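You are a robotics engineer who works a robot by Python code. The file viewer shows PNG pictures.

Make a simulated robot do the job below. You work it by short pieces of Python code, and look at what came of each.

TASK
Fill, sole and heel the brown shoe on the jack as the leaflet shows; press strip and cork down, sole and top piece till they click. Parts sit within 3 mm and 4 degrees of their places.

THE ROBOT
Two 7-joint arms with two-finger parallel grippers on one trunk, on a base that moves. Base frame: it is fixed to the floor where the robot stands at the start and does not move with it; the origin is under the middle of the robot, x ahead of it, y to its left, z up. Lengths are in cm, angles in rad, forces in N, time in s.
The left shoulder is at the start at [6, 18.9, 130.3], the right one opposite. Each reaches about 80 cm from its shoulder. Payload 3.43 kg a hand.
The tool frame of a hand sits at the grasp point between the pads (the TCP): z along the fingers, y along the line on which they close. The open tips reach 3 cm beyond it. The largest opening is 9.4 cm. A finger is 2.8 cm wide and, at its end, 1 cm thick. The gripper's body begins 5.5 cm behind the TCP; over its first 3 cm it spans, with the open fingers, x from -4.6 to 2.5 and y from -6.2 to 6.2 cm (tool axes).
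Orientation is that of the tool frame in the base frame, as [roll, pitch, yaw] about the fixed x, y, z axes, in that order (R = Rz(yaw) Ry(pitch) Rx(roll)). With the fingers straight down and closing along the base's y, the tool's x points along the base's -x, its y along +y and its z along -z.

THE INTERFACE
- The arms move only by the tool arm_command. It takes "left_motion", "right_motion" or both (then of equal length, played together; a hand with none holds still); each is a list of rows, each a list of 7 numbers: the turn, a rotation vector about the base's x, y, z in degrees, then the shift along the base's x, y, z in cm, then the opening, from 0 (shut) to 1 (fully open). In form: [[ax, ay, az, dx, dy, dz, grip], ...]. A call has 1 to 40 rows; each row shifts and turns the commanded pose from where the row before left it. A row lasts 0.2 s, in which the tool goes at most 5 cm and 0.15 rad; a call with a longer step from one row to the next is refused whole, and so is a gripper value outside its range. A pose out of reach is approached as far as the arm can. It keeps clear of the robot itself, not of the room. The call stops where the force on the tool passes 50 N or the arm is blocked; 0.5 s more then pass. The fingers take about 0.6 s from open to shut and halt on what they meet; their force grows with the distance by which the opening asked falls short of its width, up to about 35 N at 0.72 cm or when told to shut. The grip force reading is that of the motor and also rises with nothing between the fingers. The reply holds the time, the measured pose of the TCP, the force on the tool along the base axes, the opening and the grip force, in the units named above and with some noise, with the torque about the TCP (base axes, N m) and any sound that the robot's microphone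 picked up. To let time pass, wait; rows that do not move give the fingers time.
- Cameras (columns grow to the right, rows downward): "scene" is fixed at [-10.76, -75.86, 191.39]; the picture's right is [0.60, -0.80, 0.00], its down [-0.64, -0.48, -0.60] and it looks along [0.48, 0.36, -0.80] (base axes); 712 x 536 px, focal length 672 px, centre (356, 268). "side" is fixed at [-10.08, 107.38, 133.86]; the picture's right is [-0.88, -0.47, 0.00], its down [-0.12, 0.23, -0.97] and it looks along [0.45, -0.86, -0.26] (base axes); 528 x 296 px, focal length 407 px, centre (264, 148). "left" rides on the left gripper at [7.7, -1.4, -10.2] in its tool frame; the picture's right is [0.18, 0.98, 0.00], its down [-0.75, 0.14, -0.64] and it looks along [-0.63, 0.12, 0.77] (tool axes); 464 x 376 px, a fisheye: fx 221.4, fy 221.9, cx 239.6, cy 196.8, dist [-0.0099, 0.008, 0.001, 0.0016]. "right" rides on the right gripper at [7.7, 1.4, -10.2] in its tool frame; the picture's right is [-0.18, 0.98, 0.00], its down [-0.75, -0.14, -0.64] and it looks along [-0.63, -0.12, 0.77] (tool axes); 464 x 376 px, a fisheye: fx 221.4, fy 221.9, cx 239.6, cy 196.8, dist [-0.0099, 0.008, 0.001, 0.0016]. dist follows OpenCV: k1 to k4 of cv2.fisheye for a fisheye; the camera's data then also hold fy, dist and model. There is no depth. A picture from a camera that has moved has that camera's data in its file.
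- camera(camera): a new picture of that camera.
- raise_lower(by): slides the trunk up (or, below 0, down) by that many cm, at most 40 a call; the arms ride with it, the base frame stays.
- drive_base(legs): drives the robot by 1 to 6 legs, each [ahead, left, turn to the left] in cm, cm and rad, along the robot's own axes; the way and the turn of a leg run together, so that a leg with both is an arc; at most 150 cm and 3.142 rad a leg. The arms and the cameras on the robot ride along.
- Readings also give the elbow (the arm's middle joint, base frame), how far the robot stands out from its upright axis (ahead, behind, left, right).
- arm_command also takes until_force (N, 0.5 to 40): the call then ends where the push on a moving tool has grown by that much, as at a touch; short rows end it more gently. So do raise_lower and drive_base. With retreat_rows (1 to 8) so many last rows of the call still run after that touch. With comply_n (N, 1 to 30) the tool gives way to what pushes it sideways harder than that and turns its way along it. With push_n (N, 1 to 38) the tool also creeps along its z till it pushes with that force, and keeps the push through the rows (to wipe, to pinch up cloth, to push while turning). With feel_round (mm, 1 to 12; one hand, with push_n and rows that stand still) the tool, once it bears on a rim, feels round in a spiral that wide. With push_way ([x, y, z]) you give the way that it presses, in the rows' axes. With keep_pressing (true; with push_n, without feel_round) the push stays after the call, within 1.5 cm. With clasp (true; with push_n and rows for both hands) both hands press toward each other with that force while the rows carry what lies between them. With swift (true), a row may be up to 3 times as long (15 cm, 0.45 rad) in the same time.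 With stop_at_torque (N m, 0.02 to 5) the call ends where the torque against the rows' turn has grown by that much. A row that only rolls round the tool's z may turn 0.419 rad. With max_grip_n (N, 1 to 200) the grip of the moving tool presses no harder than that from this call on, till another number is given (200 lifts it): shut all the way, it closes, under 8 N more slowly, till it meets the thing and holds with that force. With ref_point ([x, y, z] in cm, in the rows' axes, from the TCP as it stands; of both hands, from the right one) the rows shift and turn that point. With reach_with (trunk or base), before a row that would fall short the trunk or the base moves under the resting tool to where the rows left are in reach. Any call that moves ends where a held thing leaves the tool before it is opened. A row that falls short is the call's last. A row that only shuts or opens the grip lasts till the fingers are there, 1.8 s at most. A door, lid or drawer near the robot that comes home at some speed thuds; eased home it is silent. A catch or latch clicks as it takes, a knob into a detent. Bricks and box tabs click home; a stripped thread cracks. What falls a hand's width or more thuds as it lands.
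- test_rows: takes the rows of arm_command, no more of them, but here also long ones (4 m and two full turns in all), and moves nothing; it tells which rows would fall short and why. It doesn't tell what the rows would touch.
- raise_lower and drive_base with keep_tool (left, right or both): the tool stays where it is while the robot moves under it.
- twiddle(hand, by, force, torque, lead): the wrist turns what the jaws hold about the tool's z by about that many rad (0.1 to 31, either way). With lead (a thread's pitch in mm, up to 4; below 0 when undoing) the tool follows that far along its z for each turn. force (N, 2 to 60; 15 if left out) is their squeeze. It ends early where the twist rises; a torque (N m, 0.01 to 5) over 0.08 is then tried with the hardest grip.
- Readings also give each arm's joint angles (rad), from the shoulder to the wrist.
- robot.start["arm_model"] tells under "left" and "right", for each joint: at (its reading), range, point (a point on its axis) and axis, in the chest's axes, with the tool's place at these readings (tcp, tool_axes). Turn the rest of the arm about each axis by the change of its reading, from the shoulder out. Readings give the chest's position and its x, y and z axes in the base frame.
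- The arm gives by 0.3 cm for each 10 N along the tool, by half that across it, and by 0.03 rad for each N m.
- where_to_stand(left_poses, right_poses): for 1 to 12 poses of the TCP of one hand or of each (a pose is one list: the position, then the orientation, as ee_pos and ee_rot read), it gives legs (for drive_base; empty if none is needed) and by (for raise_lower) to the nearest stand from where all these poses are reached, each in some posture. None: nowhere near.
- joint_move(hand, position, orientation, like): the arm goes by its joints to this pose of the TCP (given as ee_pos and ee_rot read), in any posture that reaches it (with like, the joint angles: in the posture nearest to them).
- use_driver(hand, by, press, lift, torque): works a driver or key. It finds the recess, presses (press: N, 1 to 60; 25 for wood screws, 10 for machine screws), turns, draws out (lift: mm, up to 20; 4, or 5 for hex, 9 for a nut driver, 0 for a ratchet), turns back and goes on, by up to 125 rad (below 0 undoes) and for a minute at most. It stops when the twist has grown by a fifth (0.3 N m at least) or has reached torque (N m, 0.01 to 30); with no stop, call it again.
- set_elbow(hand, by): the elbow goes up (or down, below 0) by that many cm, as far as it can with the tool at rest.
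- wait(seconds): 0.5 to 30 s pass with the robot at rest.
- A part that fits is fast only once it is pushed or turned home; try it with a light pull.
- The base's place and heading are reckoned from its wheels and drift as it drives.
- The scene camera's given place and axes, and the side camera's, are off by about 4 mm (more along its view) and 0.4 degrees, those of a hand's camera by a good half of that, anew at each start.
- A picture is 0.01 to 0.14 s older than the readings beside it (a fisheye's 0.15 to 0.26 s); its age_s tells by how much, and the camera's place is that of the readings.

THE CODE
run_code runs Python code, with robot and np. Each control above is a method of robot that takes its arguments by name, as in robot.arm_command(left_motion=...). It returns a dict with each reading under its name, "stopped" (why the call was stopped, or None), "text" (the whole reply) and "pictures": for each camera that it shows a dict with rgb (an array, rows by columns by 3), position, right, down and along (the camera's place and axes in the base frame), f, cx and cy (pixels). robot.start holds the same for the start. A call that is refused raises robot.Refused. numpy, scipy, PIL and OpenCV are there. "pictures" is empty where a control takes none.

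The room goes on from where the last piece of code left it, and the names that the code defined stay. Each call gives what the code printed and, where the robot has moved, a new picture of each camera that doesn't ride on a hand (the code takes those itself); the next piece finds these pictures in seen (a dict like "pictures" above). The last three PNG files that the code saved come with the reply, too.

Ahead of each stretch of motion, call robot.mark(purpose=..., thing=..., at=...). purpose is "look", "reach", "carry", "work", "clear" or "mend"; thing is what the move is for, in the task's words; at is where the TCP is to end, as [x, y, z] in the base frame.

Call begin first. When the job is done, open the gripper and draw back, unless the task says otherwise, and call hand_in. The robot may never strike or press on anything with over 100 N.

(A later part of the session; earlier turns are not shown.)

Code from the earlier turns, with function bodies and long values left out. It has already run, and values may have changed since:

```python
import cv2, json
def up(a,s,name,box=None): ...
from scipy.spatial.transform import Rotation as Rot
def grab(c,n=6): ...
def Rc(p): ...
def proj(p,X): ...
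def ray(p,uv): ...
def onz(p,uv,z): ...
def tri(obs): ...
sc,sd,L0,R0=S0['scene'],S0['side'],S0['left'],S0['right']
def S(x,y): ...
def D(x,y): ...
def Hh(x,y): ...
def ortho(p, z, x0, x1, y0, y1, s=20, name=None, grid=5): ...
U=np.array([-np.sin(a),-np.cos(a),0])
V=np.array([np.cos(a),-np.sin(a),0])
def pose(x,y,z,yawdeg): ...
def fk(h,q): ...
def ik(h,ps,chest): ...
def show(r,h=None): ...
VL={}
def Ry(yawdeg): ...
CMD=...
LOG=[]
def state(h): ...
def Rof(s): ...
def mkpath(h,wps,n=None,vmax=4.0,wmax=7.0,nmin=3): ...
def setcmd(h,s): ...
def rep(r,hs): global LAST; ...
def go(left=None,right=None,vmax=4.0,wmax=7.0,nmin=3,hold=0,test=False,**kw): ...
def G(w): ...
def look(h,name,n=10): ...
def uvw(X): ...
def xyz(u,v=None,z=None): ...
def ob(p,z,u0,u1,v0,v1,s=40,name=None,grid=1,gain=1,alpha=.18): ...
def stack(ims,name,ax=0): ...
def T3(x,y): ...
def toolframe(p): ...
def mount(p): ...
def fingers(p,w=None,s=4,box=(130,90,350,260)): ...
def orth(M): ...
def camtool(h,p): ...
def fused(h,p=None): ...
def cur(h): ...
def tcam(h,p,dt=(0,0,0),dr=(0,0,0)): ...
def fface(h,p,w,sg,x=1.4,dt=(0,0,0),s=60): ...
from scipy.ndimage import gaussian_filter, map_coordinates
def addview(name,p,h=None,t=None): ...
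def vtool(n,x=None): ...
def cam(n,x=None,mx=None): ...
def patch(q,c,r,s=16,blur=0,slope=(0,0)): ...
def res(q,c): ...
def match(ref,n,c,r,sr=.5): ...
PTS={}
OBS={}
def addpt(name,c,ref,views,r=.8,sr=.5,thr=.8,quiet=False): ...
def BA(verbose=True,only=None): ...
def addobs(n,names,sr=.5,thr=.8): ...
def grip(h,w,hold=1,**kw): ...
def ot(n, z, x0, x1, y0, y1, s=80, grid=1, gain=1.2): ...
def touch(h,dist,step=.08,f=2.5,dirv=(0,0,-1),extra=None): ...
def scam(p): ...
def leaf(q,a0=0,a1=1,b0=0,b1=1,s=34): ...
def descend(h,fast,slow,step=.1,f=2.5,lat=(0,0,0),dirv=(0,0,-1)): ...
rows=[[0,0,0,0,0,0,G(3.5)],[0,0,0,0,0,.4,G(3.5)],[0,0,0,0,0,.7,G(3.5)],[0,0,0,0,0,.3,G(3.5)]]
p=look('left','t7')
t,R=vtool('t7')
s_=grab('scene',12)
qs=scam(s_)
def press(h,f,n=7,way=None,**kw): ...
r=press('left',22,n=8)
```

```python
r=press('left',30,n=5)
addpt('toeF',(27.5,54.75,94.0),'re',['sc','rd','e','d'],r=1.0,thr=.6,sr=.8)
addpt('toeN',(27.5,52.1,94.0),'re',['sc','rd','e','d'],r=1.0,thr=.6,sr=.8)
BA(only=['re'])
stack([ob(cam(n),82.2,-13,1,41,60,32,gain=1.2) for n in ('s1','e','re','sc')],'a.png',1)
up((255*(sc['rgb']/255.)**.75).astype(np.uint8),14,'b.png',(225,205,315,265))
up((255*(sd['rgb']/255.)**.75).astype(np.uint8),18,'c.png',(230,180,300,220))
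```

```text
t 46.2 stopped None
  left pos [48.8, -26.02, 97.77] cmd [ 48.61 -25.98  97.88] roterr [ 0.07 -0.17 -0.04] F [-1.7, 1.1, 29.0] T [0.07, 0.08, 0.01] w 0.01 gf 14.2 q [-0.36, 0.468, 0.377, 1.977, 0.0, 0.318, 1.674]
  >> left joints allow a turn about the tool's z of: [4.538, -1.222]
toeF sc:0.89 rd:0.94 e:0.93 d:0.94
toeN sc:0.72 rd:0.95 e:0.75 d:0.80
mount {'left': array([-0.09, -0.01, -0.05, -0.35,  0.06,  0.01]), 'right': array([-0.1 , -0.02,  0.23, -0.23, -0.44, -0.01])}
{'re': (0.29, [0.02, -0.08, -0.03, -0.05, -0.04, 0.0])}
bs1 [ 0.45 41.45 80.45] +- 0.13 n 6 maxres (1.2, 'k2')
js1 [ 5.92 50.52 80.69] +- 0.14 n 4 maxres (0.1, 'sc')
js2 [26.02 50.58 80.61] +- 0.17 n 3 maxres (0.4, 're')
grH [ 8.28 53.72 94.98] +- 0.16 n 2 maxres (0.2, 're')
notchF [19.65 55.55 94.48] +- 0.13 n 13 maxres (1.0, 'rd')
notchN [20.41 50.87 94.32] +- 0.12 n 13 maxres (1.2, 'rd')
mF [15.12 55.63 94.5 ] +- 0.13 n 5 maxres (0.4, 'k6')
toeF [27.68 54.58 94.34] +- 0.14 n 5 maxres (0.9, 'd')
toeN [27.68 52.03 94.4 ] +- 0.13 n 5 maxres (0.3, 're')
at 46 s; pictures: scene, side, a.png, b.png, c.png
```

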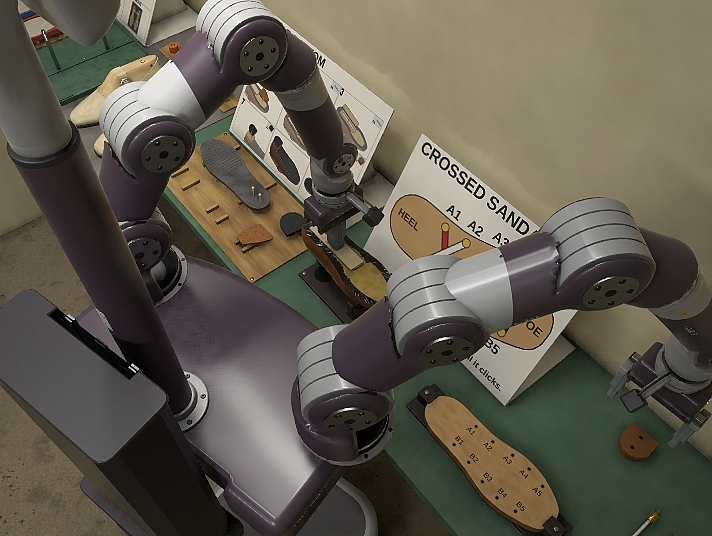

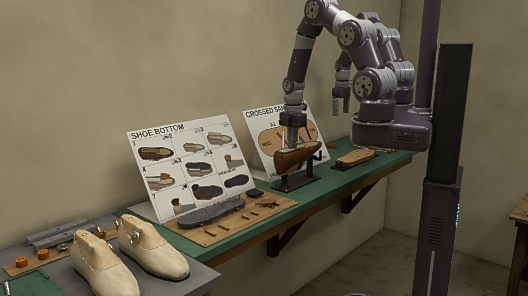

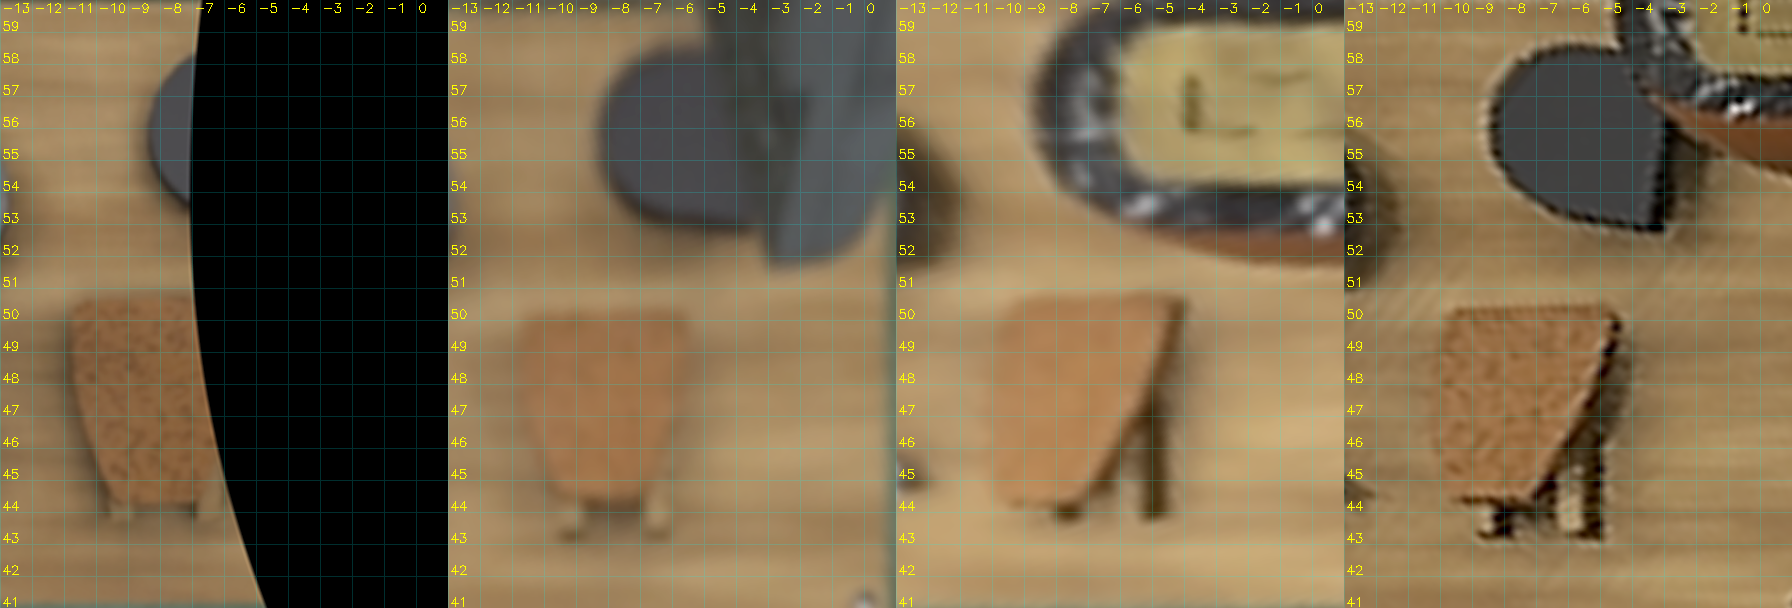

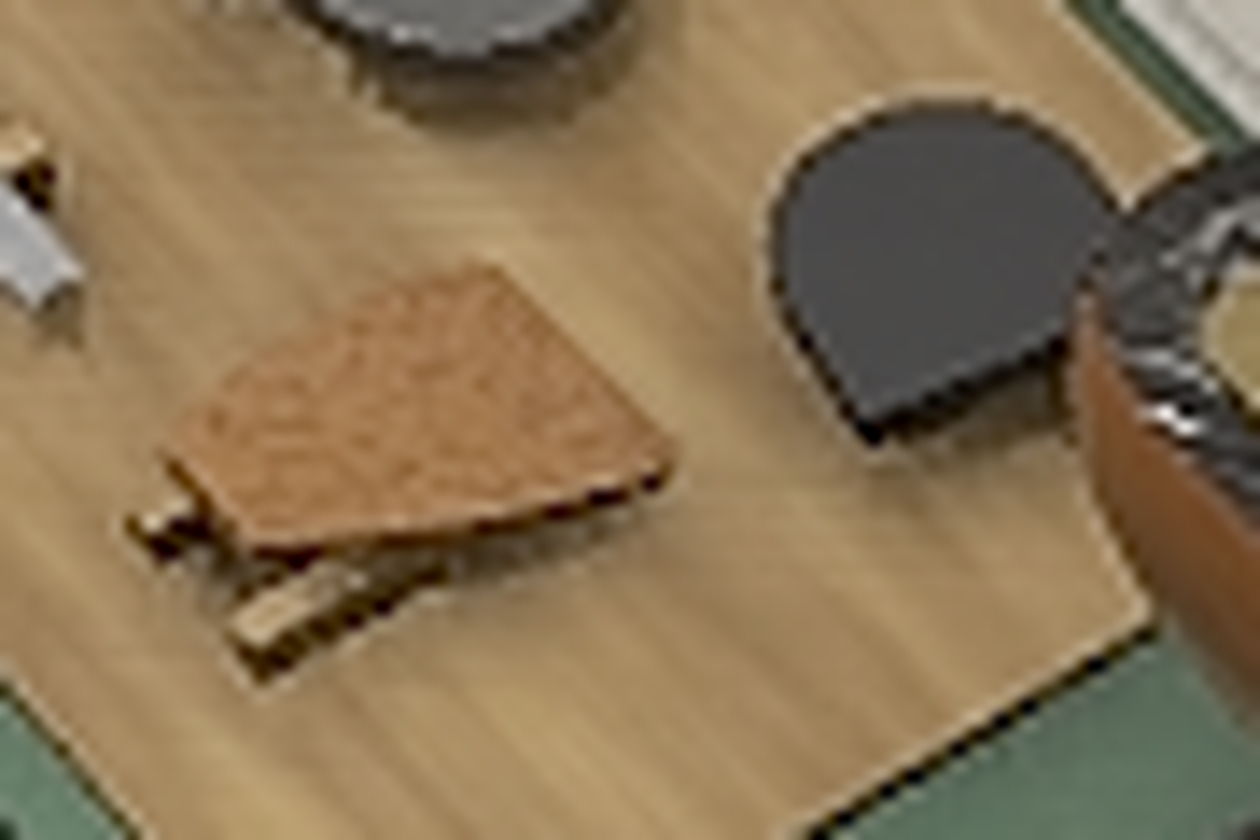

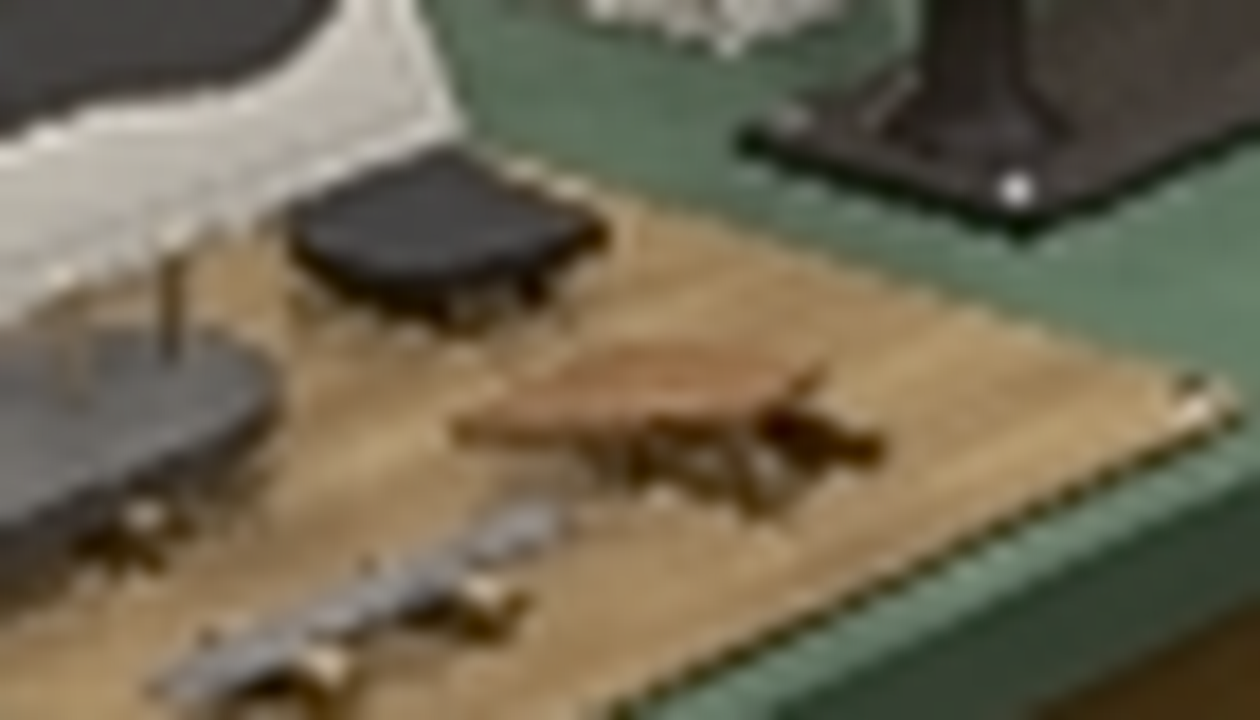

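```python
def sync(h,k=1.0):
    p=fused(h); CMD[h]['p']=CMD[h]['p']+k*(p-CMD[h]['p'])
robot.mark(purpose='reach',thing='cork',at=xyz(-8,48.8,84.5).round(1).tolist())
CMD['left']['p']=np.array([48.8,-26.02,97.8])
r=go([dict(d=[0,0,1.5]),dict(p=xyz(11.5,53.6,102.5),g=G(4.5))],vmax=2.5)
sync('left')
p=look('left','t8'); addview('t8',p,'left')
r=go([dict(p=xyz(2,52,103),yaw=220,g=G(6)),dict(p=xyz(-7,51.5,98),yaw=175,tilt=-8*U*1,g=G(6.8)),dict(p=xyz(-8,51.5,94),yaw=165.7,tilt=-12*U)],test=True)
print(Rof(r['left'][1][-1]).apply([0,0,1])@V)
addobs('t8',['notchF','notchN','mF'],thr=.7); BA(False)
stack([ob(cam('t8'),94.85,4,22,50,57.5,72,gain=1.2),ob(cam('k6'),94.65,4,22,50,57.5,72,gain=1.2)],'a.png')
```

```text
t 48.0 stopped None
  left pos [49.27, -24.5, 101.55] cmd [ 49.1  -24.38 102.5 ] roterr [0.15 0.12 0.02] F [-0.1, -0.7, -0.1] T [0.02, -0.01, -0.01] w 4.47 gf 0.0 q [-0.314, 0.372, 0.335, 2.016, -0.002, 0.419, 1.63]
  >> left joints allow a turn about the tool's z of: [4.538, -1.396]
14 rows every row is in reach
-0.2079116908177593
t8 notchF:0.84 notchN:0.89 mF:0.81
at 48 s; pictures: scene, side, a.png
```

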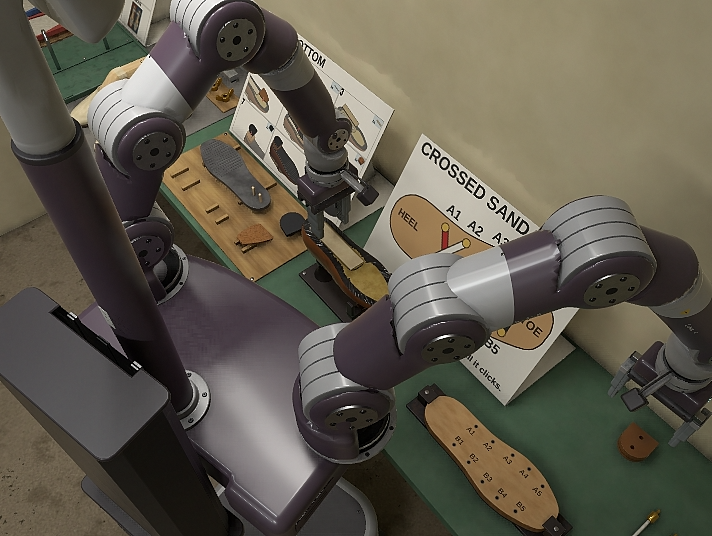

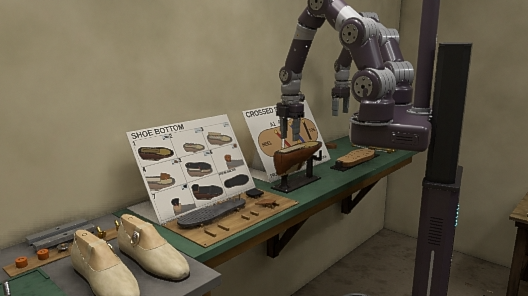

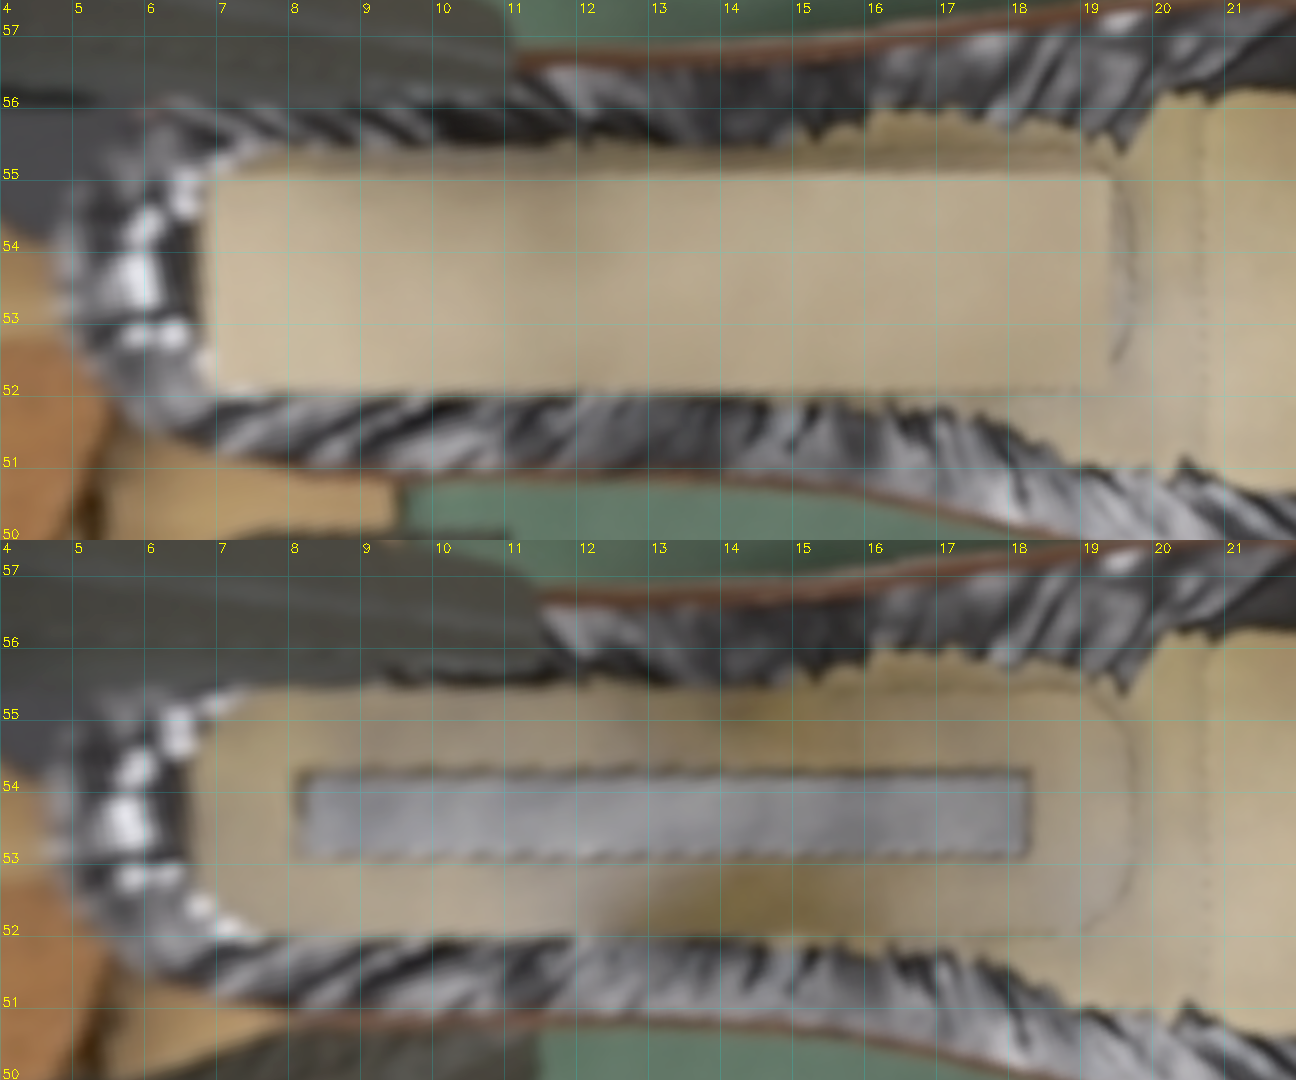

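```python
r=go([dict(p=xyz(2,52,102.5),yaw=222,g=G(6)),dict(p=xyz(-6.8,51.8,98.5),yaw=178,tilt=-9*U,g=G(6.8)),dict(p=xyz(-8,51.8,94),yaw=165.7,tilt=-15*U)])
p=look('left','c0'); addview('c0',p,'left')
up(p['rgb'],3,'a.png')
```

```text
t 51.9 stopped None
  left pos [52.08, -4.95, 93.88] cmd [52.17 -5.04 94.  ] roterr [-0.04  0.2   0.31] F [0.1, -0.8, 0.4] T [0.02, -0.02, 0.02] w 6.76 gf 0.0 q [0.202, 0.747, 0.307, 1.679, -0.185, 0.654, -0.293]
  >> left joints allow a turn about the tool's z of: [2.618, -3.316]
at 52 s; pictures: scene, side, a.png
```

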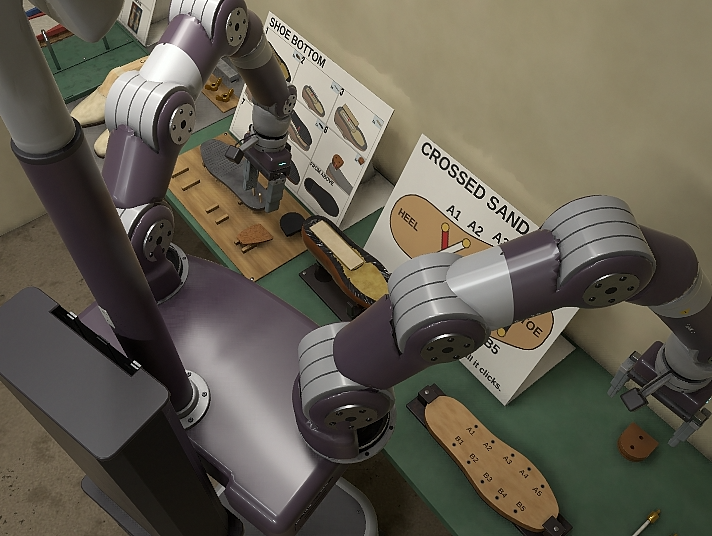

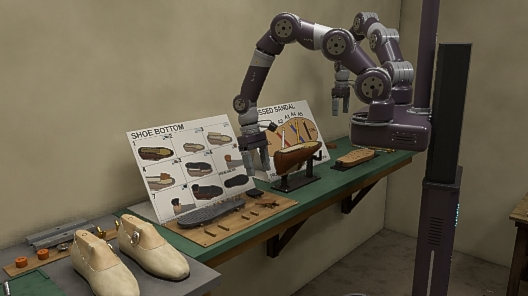

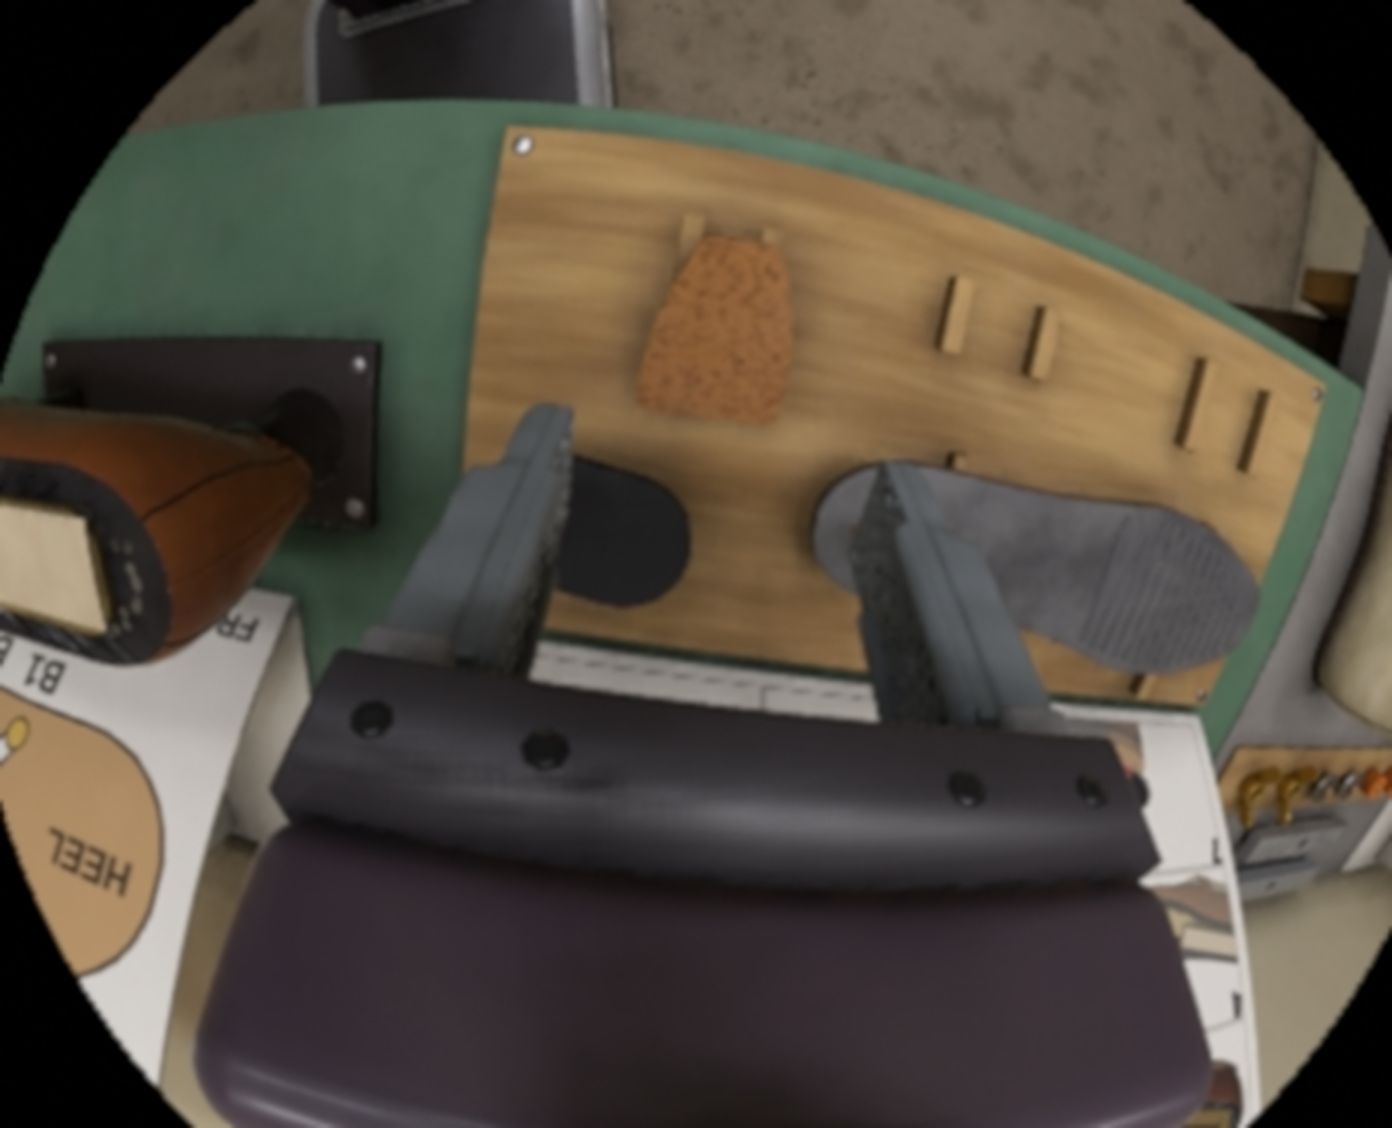

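```python
addview('c0',VL['c0'],'left')
addobs('c0',['bs1','js1','js2','bs3'],sr=.6,thr=.6)
for k in ('corkc1','corkc2','wood1'):
    OBS.pop(k,None); PTS.pop(k,None)
BA(only=['c0'])
def plane_score(P,views,ref='c0',c=(-8.1,47.6),box=(-1.7,1.5,-2.0,2.3),ret=False,blur=.0):
    z0,a_,b_=P; s=20
    Um,Vm=np.meshgrid(np.arange(box[0],box[1],1/s),np.arange(box[2],box[3],1/s)); X=xyz(c[0]+Um,c[1]+Vm,z0+a_*Um+b_*Vm)
    def get(n):
        q=cam(n); uv=proj(q,X).astype(np.float32); im=cv2.remap(q['rgb'].astype(np.float32)[...,:2].mean(-1),uv[...,0],uv[...,1],cv2.INTER_CUBIC)
        m=(uv[...,1]>3); im=gaussian_filter(im,1.0); return im-gaussian_filter(im*m,8)/np.maximum(gaussian_filter(m*1.,8),1e-3),m
    A,ma=get(ref); o=[]
    for n in views:
        B,mb=get(n); m=ma&mb; o.append(np.corrcoef(A[m],B[m])[0,1])
    return o
best=[]
for z0 in np.arange(81.0,82.8,.1):
    for b_ in np.arange(-.5,.01,.04):
        best.append((plane_score((z0,0,b_),['sc','s1']),z0,b_))
for j in (0,1): print(sorted([(round(b[0][j],2),round(b[1],2),round(b[2],2)) for b in best])[-5:])
```

```text
c0 bs1:0.83 js1:0.99 js2:0.90 bs3:0.72
mount {'left': array([-0.01, -0.02, -0.01, -0.26, -0.02,  0.01]), 'right': array([-0.11, -0.03,  0.25, -0.21, -0.49,  0.01])}
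{'c0': (0.18, [-0.08, 0.01, -0.07, 0.0, 0.02, -0.04])}
bs1 [ 0.48 41.54 80.41] +- 0.12 n 7 maxres (1.3, 'k2')
js1 [ 6.   50.61 80.74] +- 0.13 n 5 maxres (0.3, 'e')
js2 [26.07 50.6  80.78] +- 0.15 n 4 maxres (0.4, 'e')
bs3 [-39.33  41.64  80.88] +- 0.22 n 3 maxres (0.4, 't1')
[(np.float64(0.77), np.float64(81.7), np.float64(-0.26)), (np.float64(0.78), np.float64(81.8), np.float64(-0.18)), (np.float64(0.81), np.float64(81.8), np.float64(-0.3)), (np.float64(0.85), np.float64(81.8), np.float64(-0.22)), (np.float64(0.86), np.float64(81.8), np.float64(-0.26))]
[(np.float64(0.94), np.float64(82.3), np.float64(-0.22)), (np.float64(0.94), np.float64(82.4), np.float64(-0.34)), (np.float64(0.94), np.float64(82.4), np.float64(-0.3)), (np.float64(0.94), np.float64(82.4), np.float64(-0.26)), (np.float64(0.94), np.float64(82.4), np.float64(-0.22))]
at 52 s; pictures: none, as the robot has not moved
```

```python
from scipy.optimize import minimize
o=minimize(lambda P:-plane_score(P,['sc'])[0],[81.8,0,-.25],method='Nelder-Mead',options=dict(initial_simplex=np.array([[81.8,0,-.25],[81.9,0,-.25],[81.8,.04,-.25],[81.8,0,-.21]]),xatol=.003)); print(o.x,o.fun)
PC=o.x
zc=lambda u,v: PC[0]+PC[1]*(u+8.1)+PC[2]*(v-47.6)
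stack([ob(cam(n),zc,-12,-4,42.5,52,55,gain=1.2) for n in ('c0','sc','re')],'a.png',1)
a1=np.concatenate([ob(cam(n),94.35,18,31,49,58,55,gain=1.2) for n in ('re','sc')],1)
a2=np.concatenate([ob(cam(n),94.35,18,31,49,58,55,gain=1.2) for n in ('k2','e')],1)
stack([a1,a2],'b.png')
```

```text
[ 8.17974692e+01  1.03849921e-02 -2.52299036e-01] -0.8611881804006619
at 52 s; pictures: a.png, b.png
```

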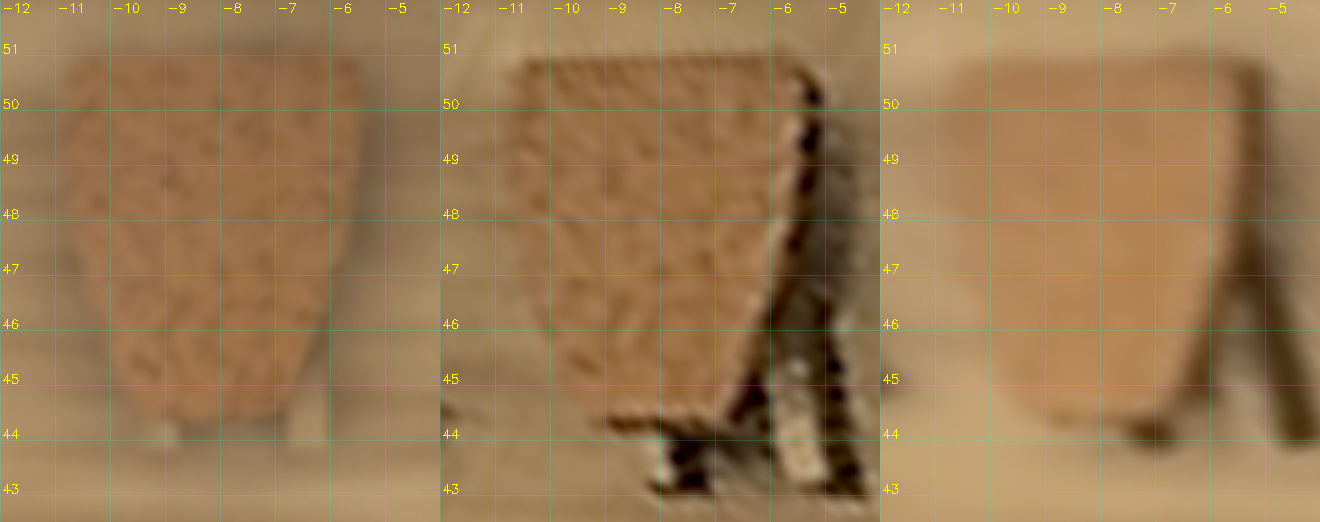

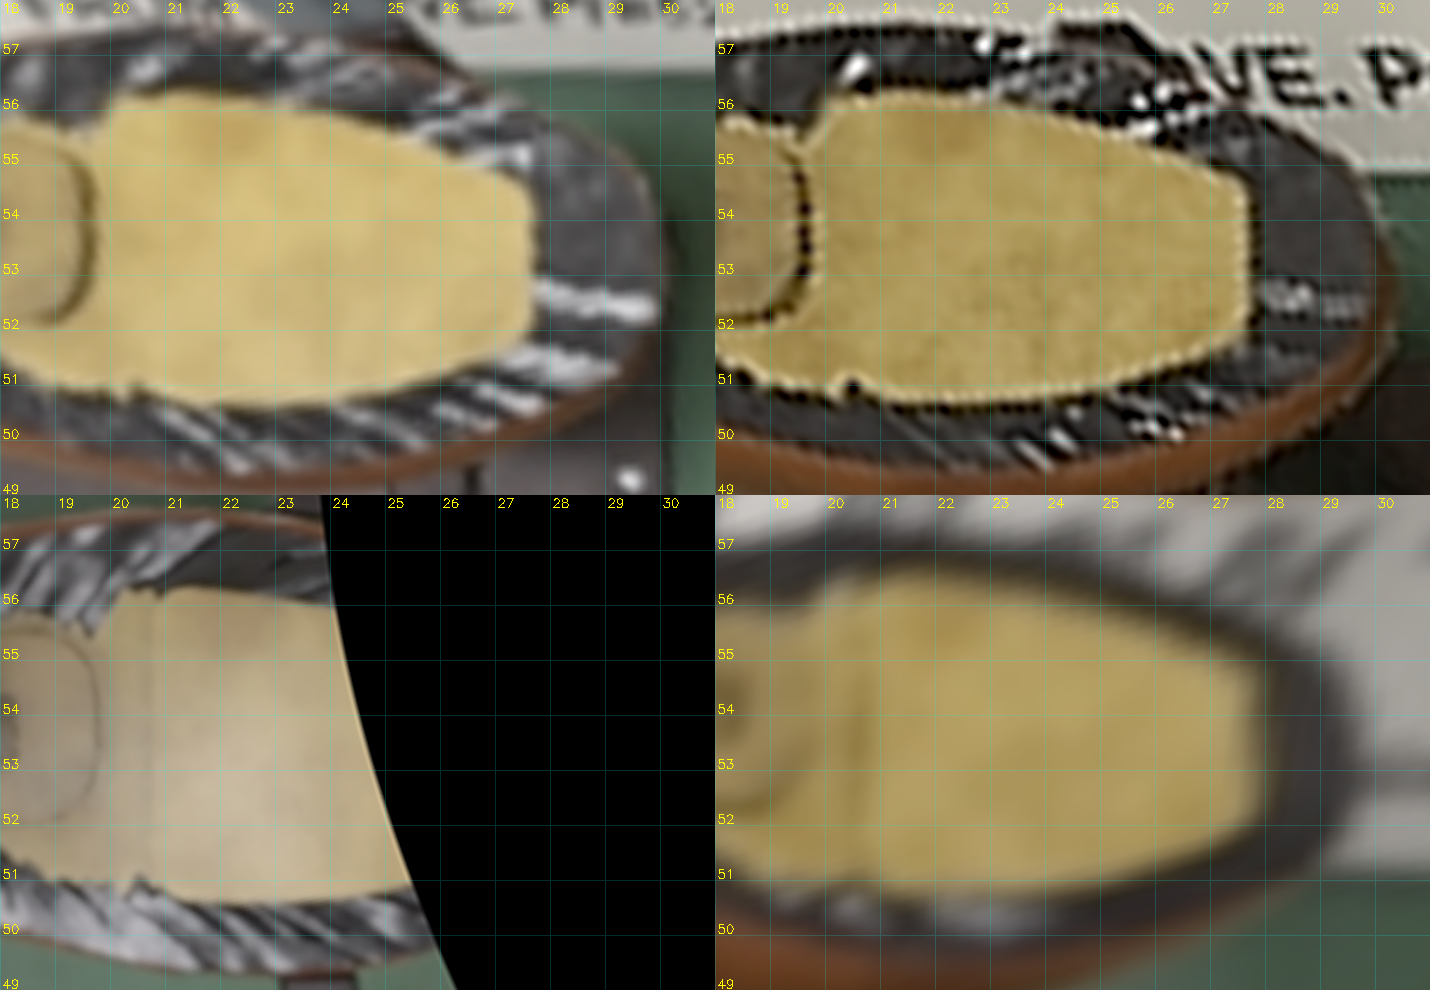

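```python
th=np.arctan(.252); nrm=np.array([0,np.sin(th),np.cos(th)])
TCPc=np.array([-8.1,49.2,81.4])+nrm*(3-.35)
t,R=vtool('c0'); off=cur('left')-uvw(t); print(off)
r=go([dict(p=xyz(TCPc+nrm*2.3+off),tilt=-np.degrees(th)*U,g=G(6.6))],vmax=2.5)
p=look('left','c1'); addview('c1',p,'left')
addobs('c1',['bs1','js1'],sr=.5,thr=.6)
addpt('ck1',(-8.1,46.0,zc(-8.1,46.0)),'c1',['c0','s1','sc'],r=1.0,thr=.6,sr=.4)
addpt('ck2',(-9.0,49.2,zc(-9.0,49.2)),'c1',['c0','s1','sc'],r=1.0,thr=.6,sr=.4)
addpt('ck3',(-7.0,49.2,zc(-7.0,49.2)),'c1',['c0','sc'],r=1.0,thr=.6,sr=.4)
BA(only=['c1']); t,R=vtool('c1'); print(uvw(t),TCPc+nrm*2.3,[(R.T@(xyz(PTS[k])-t)).round(2) for k in ('ck1','ck2','ck3')])
stack([ot('c1',4.95,-4,8,-5,5,90)],'a.png'); up(p['rgb'],3,'b.png')
```

```text
[0.03478635 0.22005518 0.14939323]
t 53.1 stopped None
  left pos [50.87, -4.65, 86.25] cmd [51.05 -4.69 86.35] roterr [-0.06  0.14 -0.26] F [0.1, -0.2, -0.3] T [0.02, 0.01, -0.01] w 6.67 gf 0.1 q [0.216, 0.911, 0.38, 1.597, -0.239, 0.487, -0.253]
  >> left joints allow a turn about the tool's z of: [2.793, -3.142]
c1 bs1:0.80 js1:0.99
ck1 c0:0.92 s1:0.90 sc:0.64
ck2 c0:0.51X s1:0.05X sc:0.58X
ck3 c0:0.76 sc:0.49X
mount {'left': array([-0.05, -0.  , -0.02, -0.27,  0.05,  0.03]), 'right': array([-0.1 , -0.01,  0.25, -0.19, -0.47,  0.02])}
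{'c1': (0.27, [0.07, -0.0, 0.13, -0.03, 0.02, 0.02])}
bs1 [ 0.44 41.52 80.32] +- 0.11 n 8 maxres (1.4, 'k2')
js1 [ 5.98 50.57 80.7 ] +- 0.12 n 6 maxres (0.4, 'c0')
ck1 [-8.15 46.1  82.23] +- 0.14 n 4 maxres (0.5, 'c0')
ck3 [-7.07 49.48 80.64] +- 0.44 n 2 maxres (0.3, 'c0')
[-7.99080328 50.46227073 86.35012147] [-8.1        50.4095844  86.19993808] [array([3.2 , 0.16, 5.07]), array([-0.  ,  1.02,  5.12]), array([-0.47, -0.91,  5.78])]
at 53 s; pictures: scene, side, a.png, b.png
```

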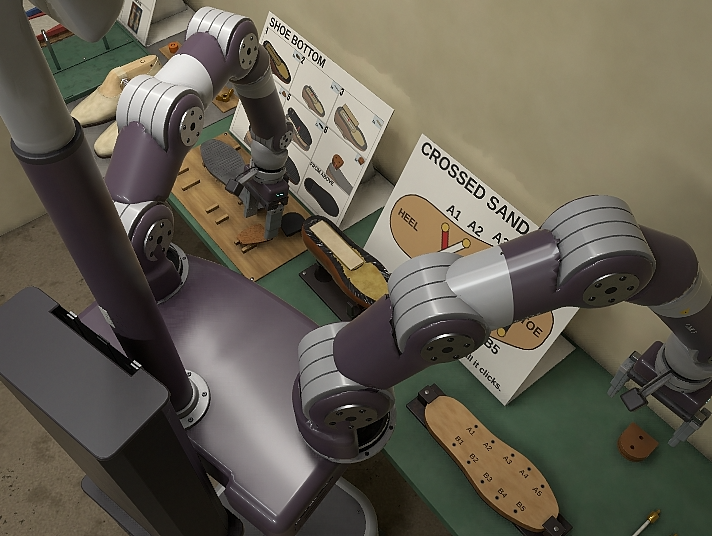

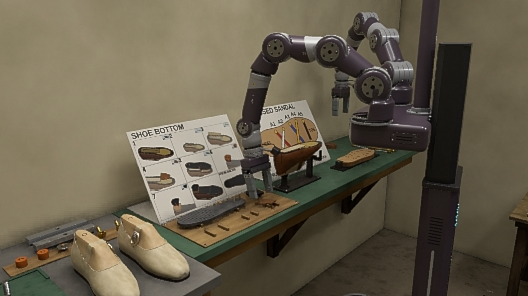

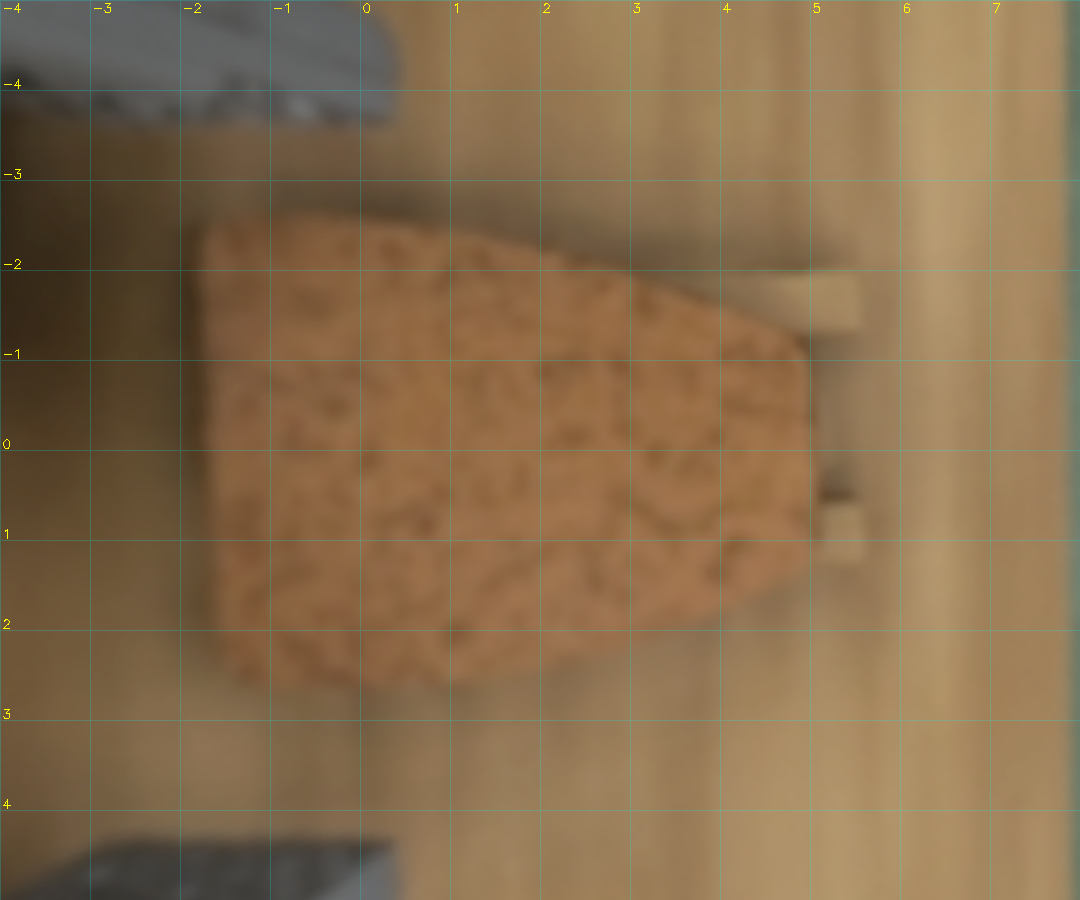

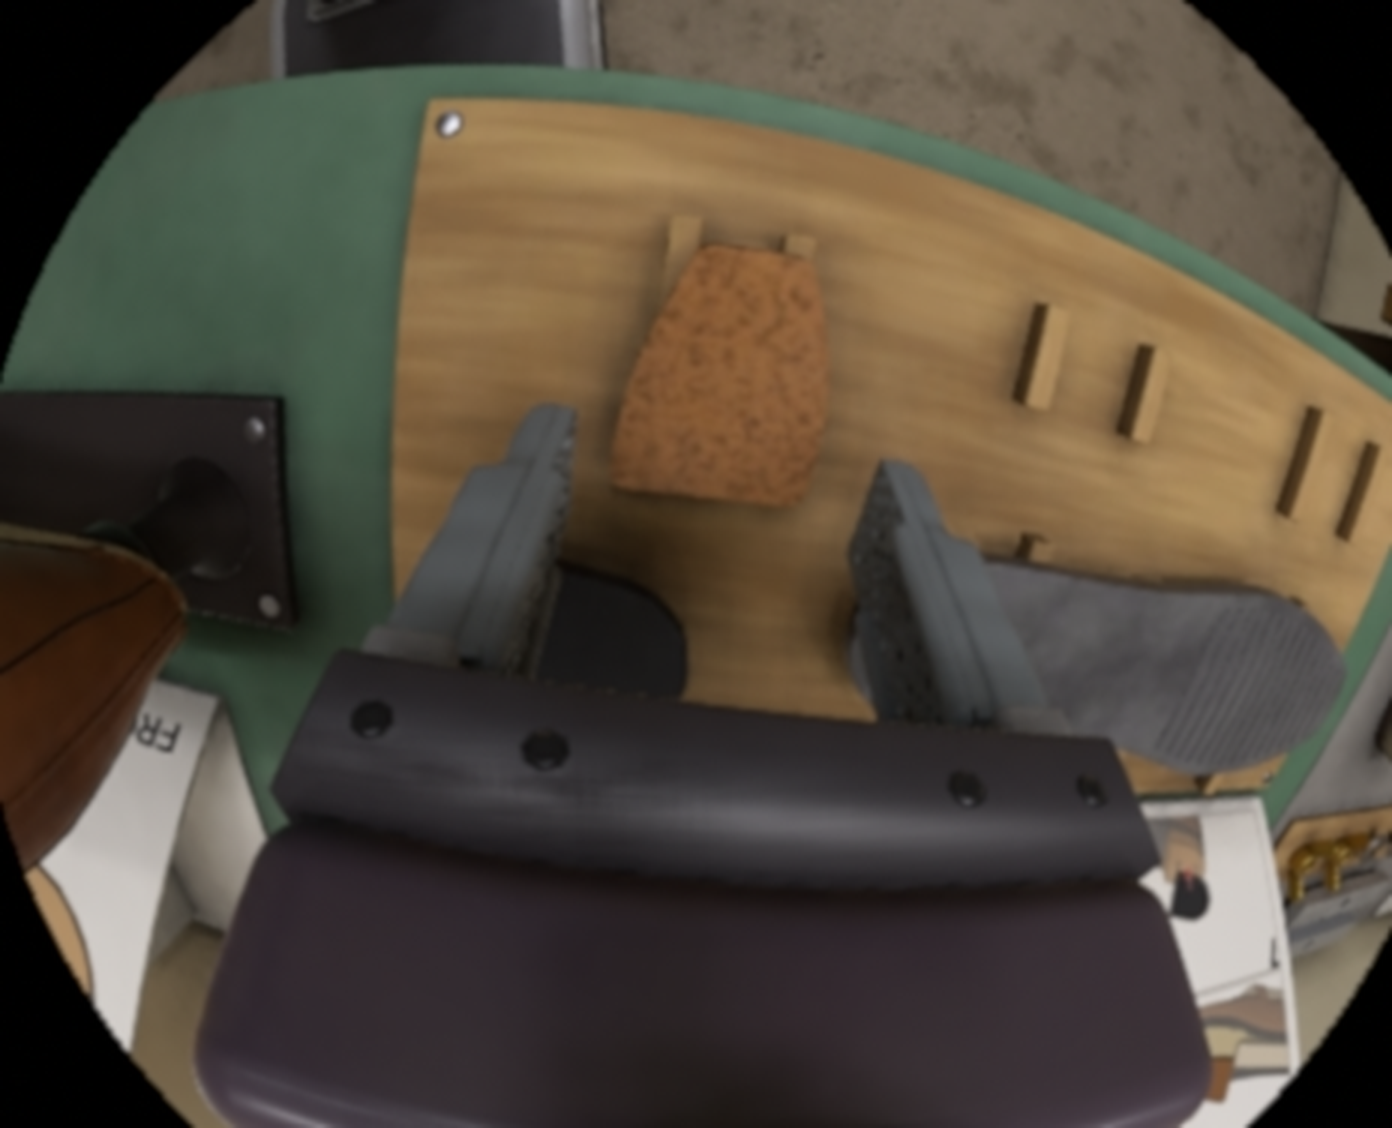

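```python
for k in ('ck2','ck3'): OBS.pop(k,None); PTS.pop(k,None)
r=descend('left',1.9,.6,step=.15,f=2.5,dirv=-xyz(nrm),lat=xyz(.03,0,0))
p=look('left','c2'); addview('c2',p,'left')
addobs('c2',['bs1','js1','ck1'],sr=.5,thr=.6)
BA(only=['c2']); t,R=vtool('c2'); print(uvw(t),[(R.T@(xyz(PTS[k])-t)).round(2) for k in ('ck1',)])
stack([ot('c2',2.6,-4,8,-5,5,90)],'a.png')
```

```text
t 55.8 stopped stopped in row 9 (left hand): the force on the tool changed by as much as was asked; the commanded pose now lies on the row's line, as far along as the tool got
  left pos [50.17, -4.55, 83.89] cmd [50.43 -4.56 83.83] roterr [-0.03  0.02 -0.11] F [0.1, 0.4, -0.8] T [-0.02, 0.0, 0.0] w 6.67 gf 0.0 q [0.222, 0.963, 0.405, 1.567, -0.269, 0.438, -0.225]
  >> left joints allow a turn about the tool's z of: [2.793, -3.142]
  >> stopped in row 9 (left hand): the force on the tool changed by as much as was asked; the commanded pose now lies on the row's line, as far along as the tool got
c2 bs1:0.76 js1:0.98 ck1:0.95
mount {'left': array([-0.05, -0.03, -0.01, -0.28,  0.02,  0.03]), 'right': array([-0.11, -0.01,  0.26, -0.21, -0.48,  0.03])}
{'c2': (0.16, [-0.07, -0.04, -0.07, 0.03, 0.01, -0.0])}
bs1 [ 0.42 41.55 80.33] +- 0.11 n 9 maxres (1.5, 'k2')
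js1 [ 5.98 50.59 80.76] +- 0.11 n 7 maxres (0.4, 'e')
ck1 [-8.16 46.13 82.24] +- 0.14 n 5 maxres (0.5, 'c1')
[-7.9517005  49.76200586 83.78387854] [array([3.15, 0.2 , 2.38])]
at 56 s; pictures: scene, side, a.png
```

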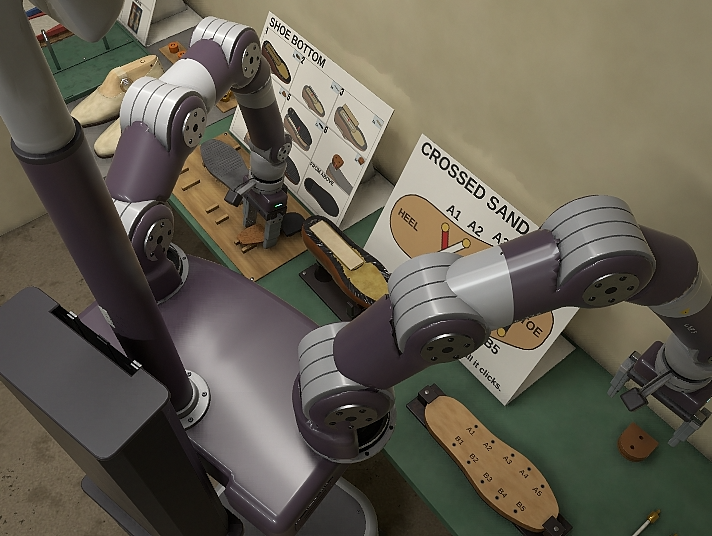

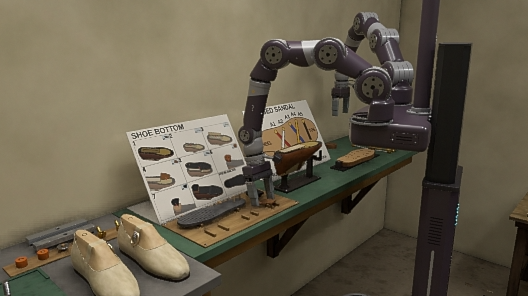

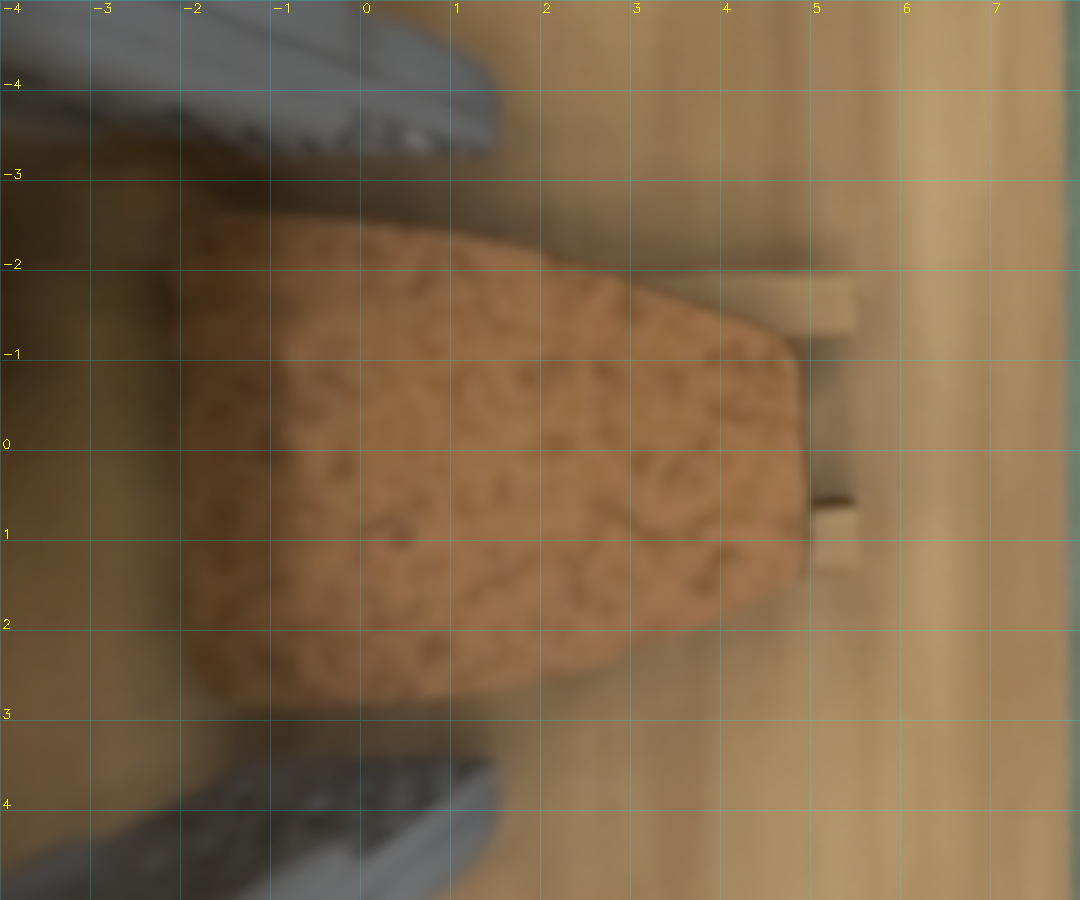

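```python
d=xyz(nrm*.2+[-.05,0,0])
r=robot.arm_command(left_motion=[[0,0,0,*d,G(6.0)],[0,0,0,0,0,0,0],[0,0,0,0,0,0,0]],max_grip_n=8); CMD['left']['p']=CMD['left']['p']+d; CMD['left']['g']=0; rep(r,['left'])
p=look('left','c3'); addview('c3',p,'left')
addobs('c3',['bs1','js1'],sr=.5,thr=.6)
BA(False); t,R=vtool('c3'); print(uvw(t),[(R.T@(xyz(PTS[k])-t)).round(2) for k in ('ck1',)])
stack([ot('c3',2.6,-4,8,-5,5,90)],'a.png')
```

```text
t 57.2 stopped None
  left pos [50.35, -4.41, 84.17] cmd [50.49 -4.53 84.02] roterr [ 0.21  0.25 -0.27] F [1.3, 0.3, -0.5] T [0.01, -0.01, -0.01] w 5.3 gf 5.3 q [0.222, 0.96, 0.4, 1.566, -0.269, 0.45, -0.225]
  >> left joints allow a turn about the tool's z of: [2.793, -3.142]
c3 bs1:0.76 js1:0.98
[-8.06731154 49.82043722 84.05186736] [array([3.11, 0.08, 2.66])]
at 57 s; pictures: scene, side, a.png
```

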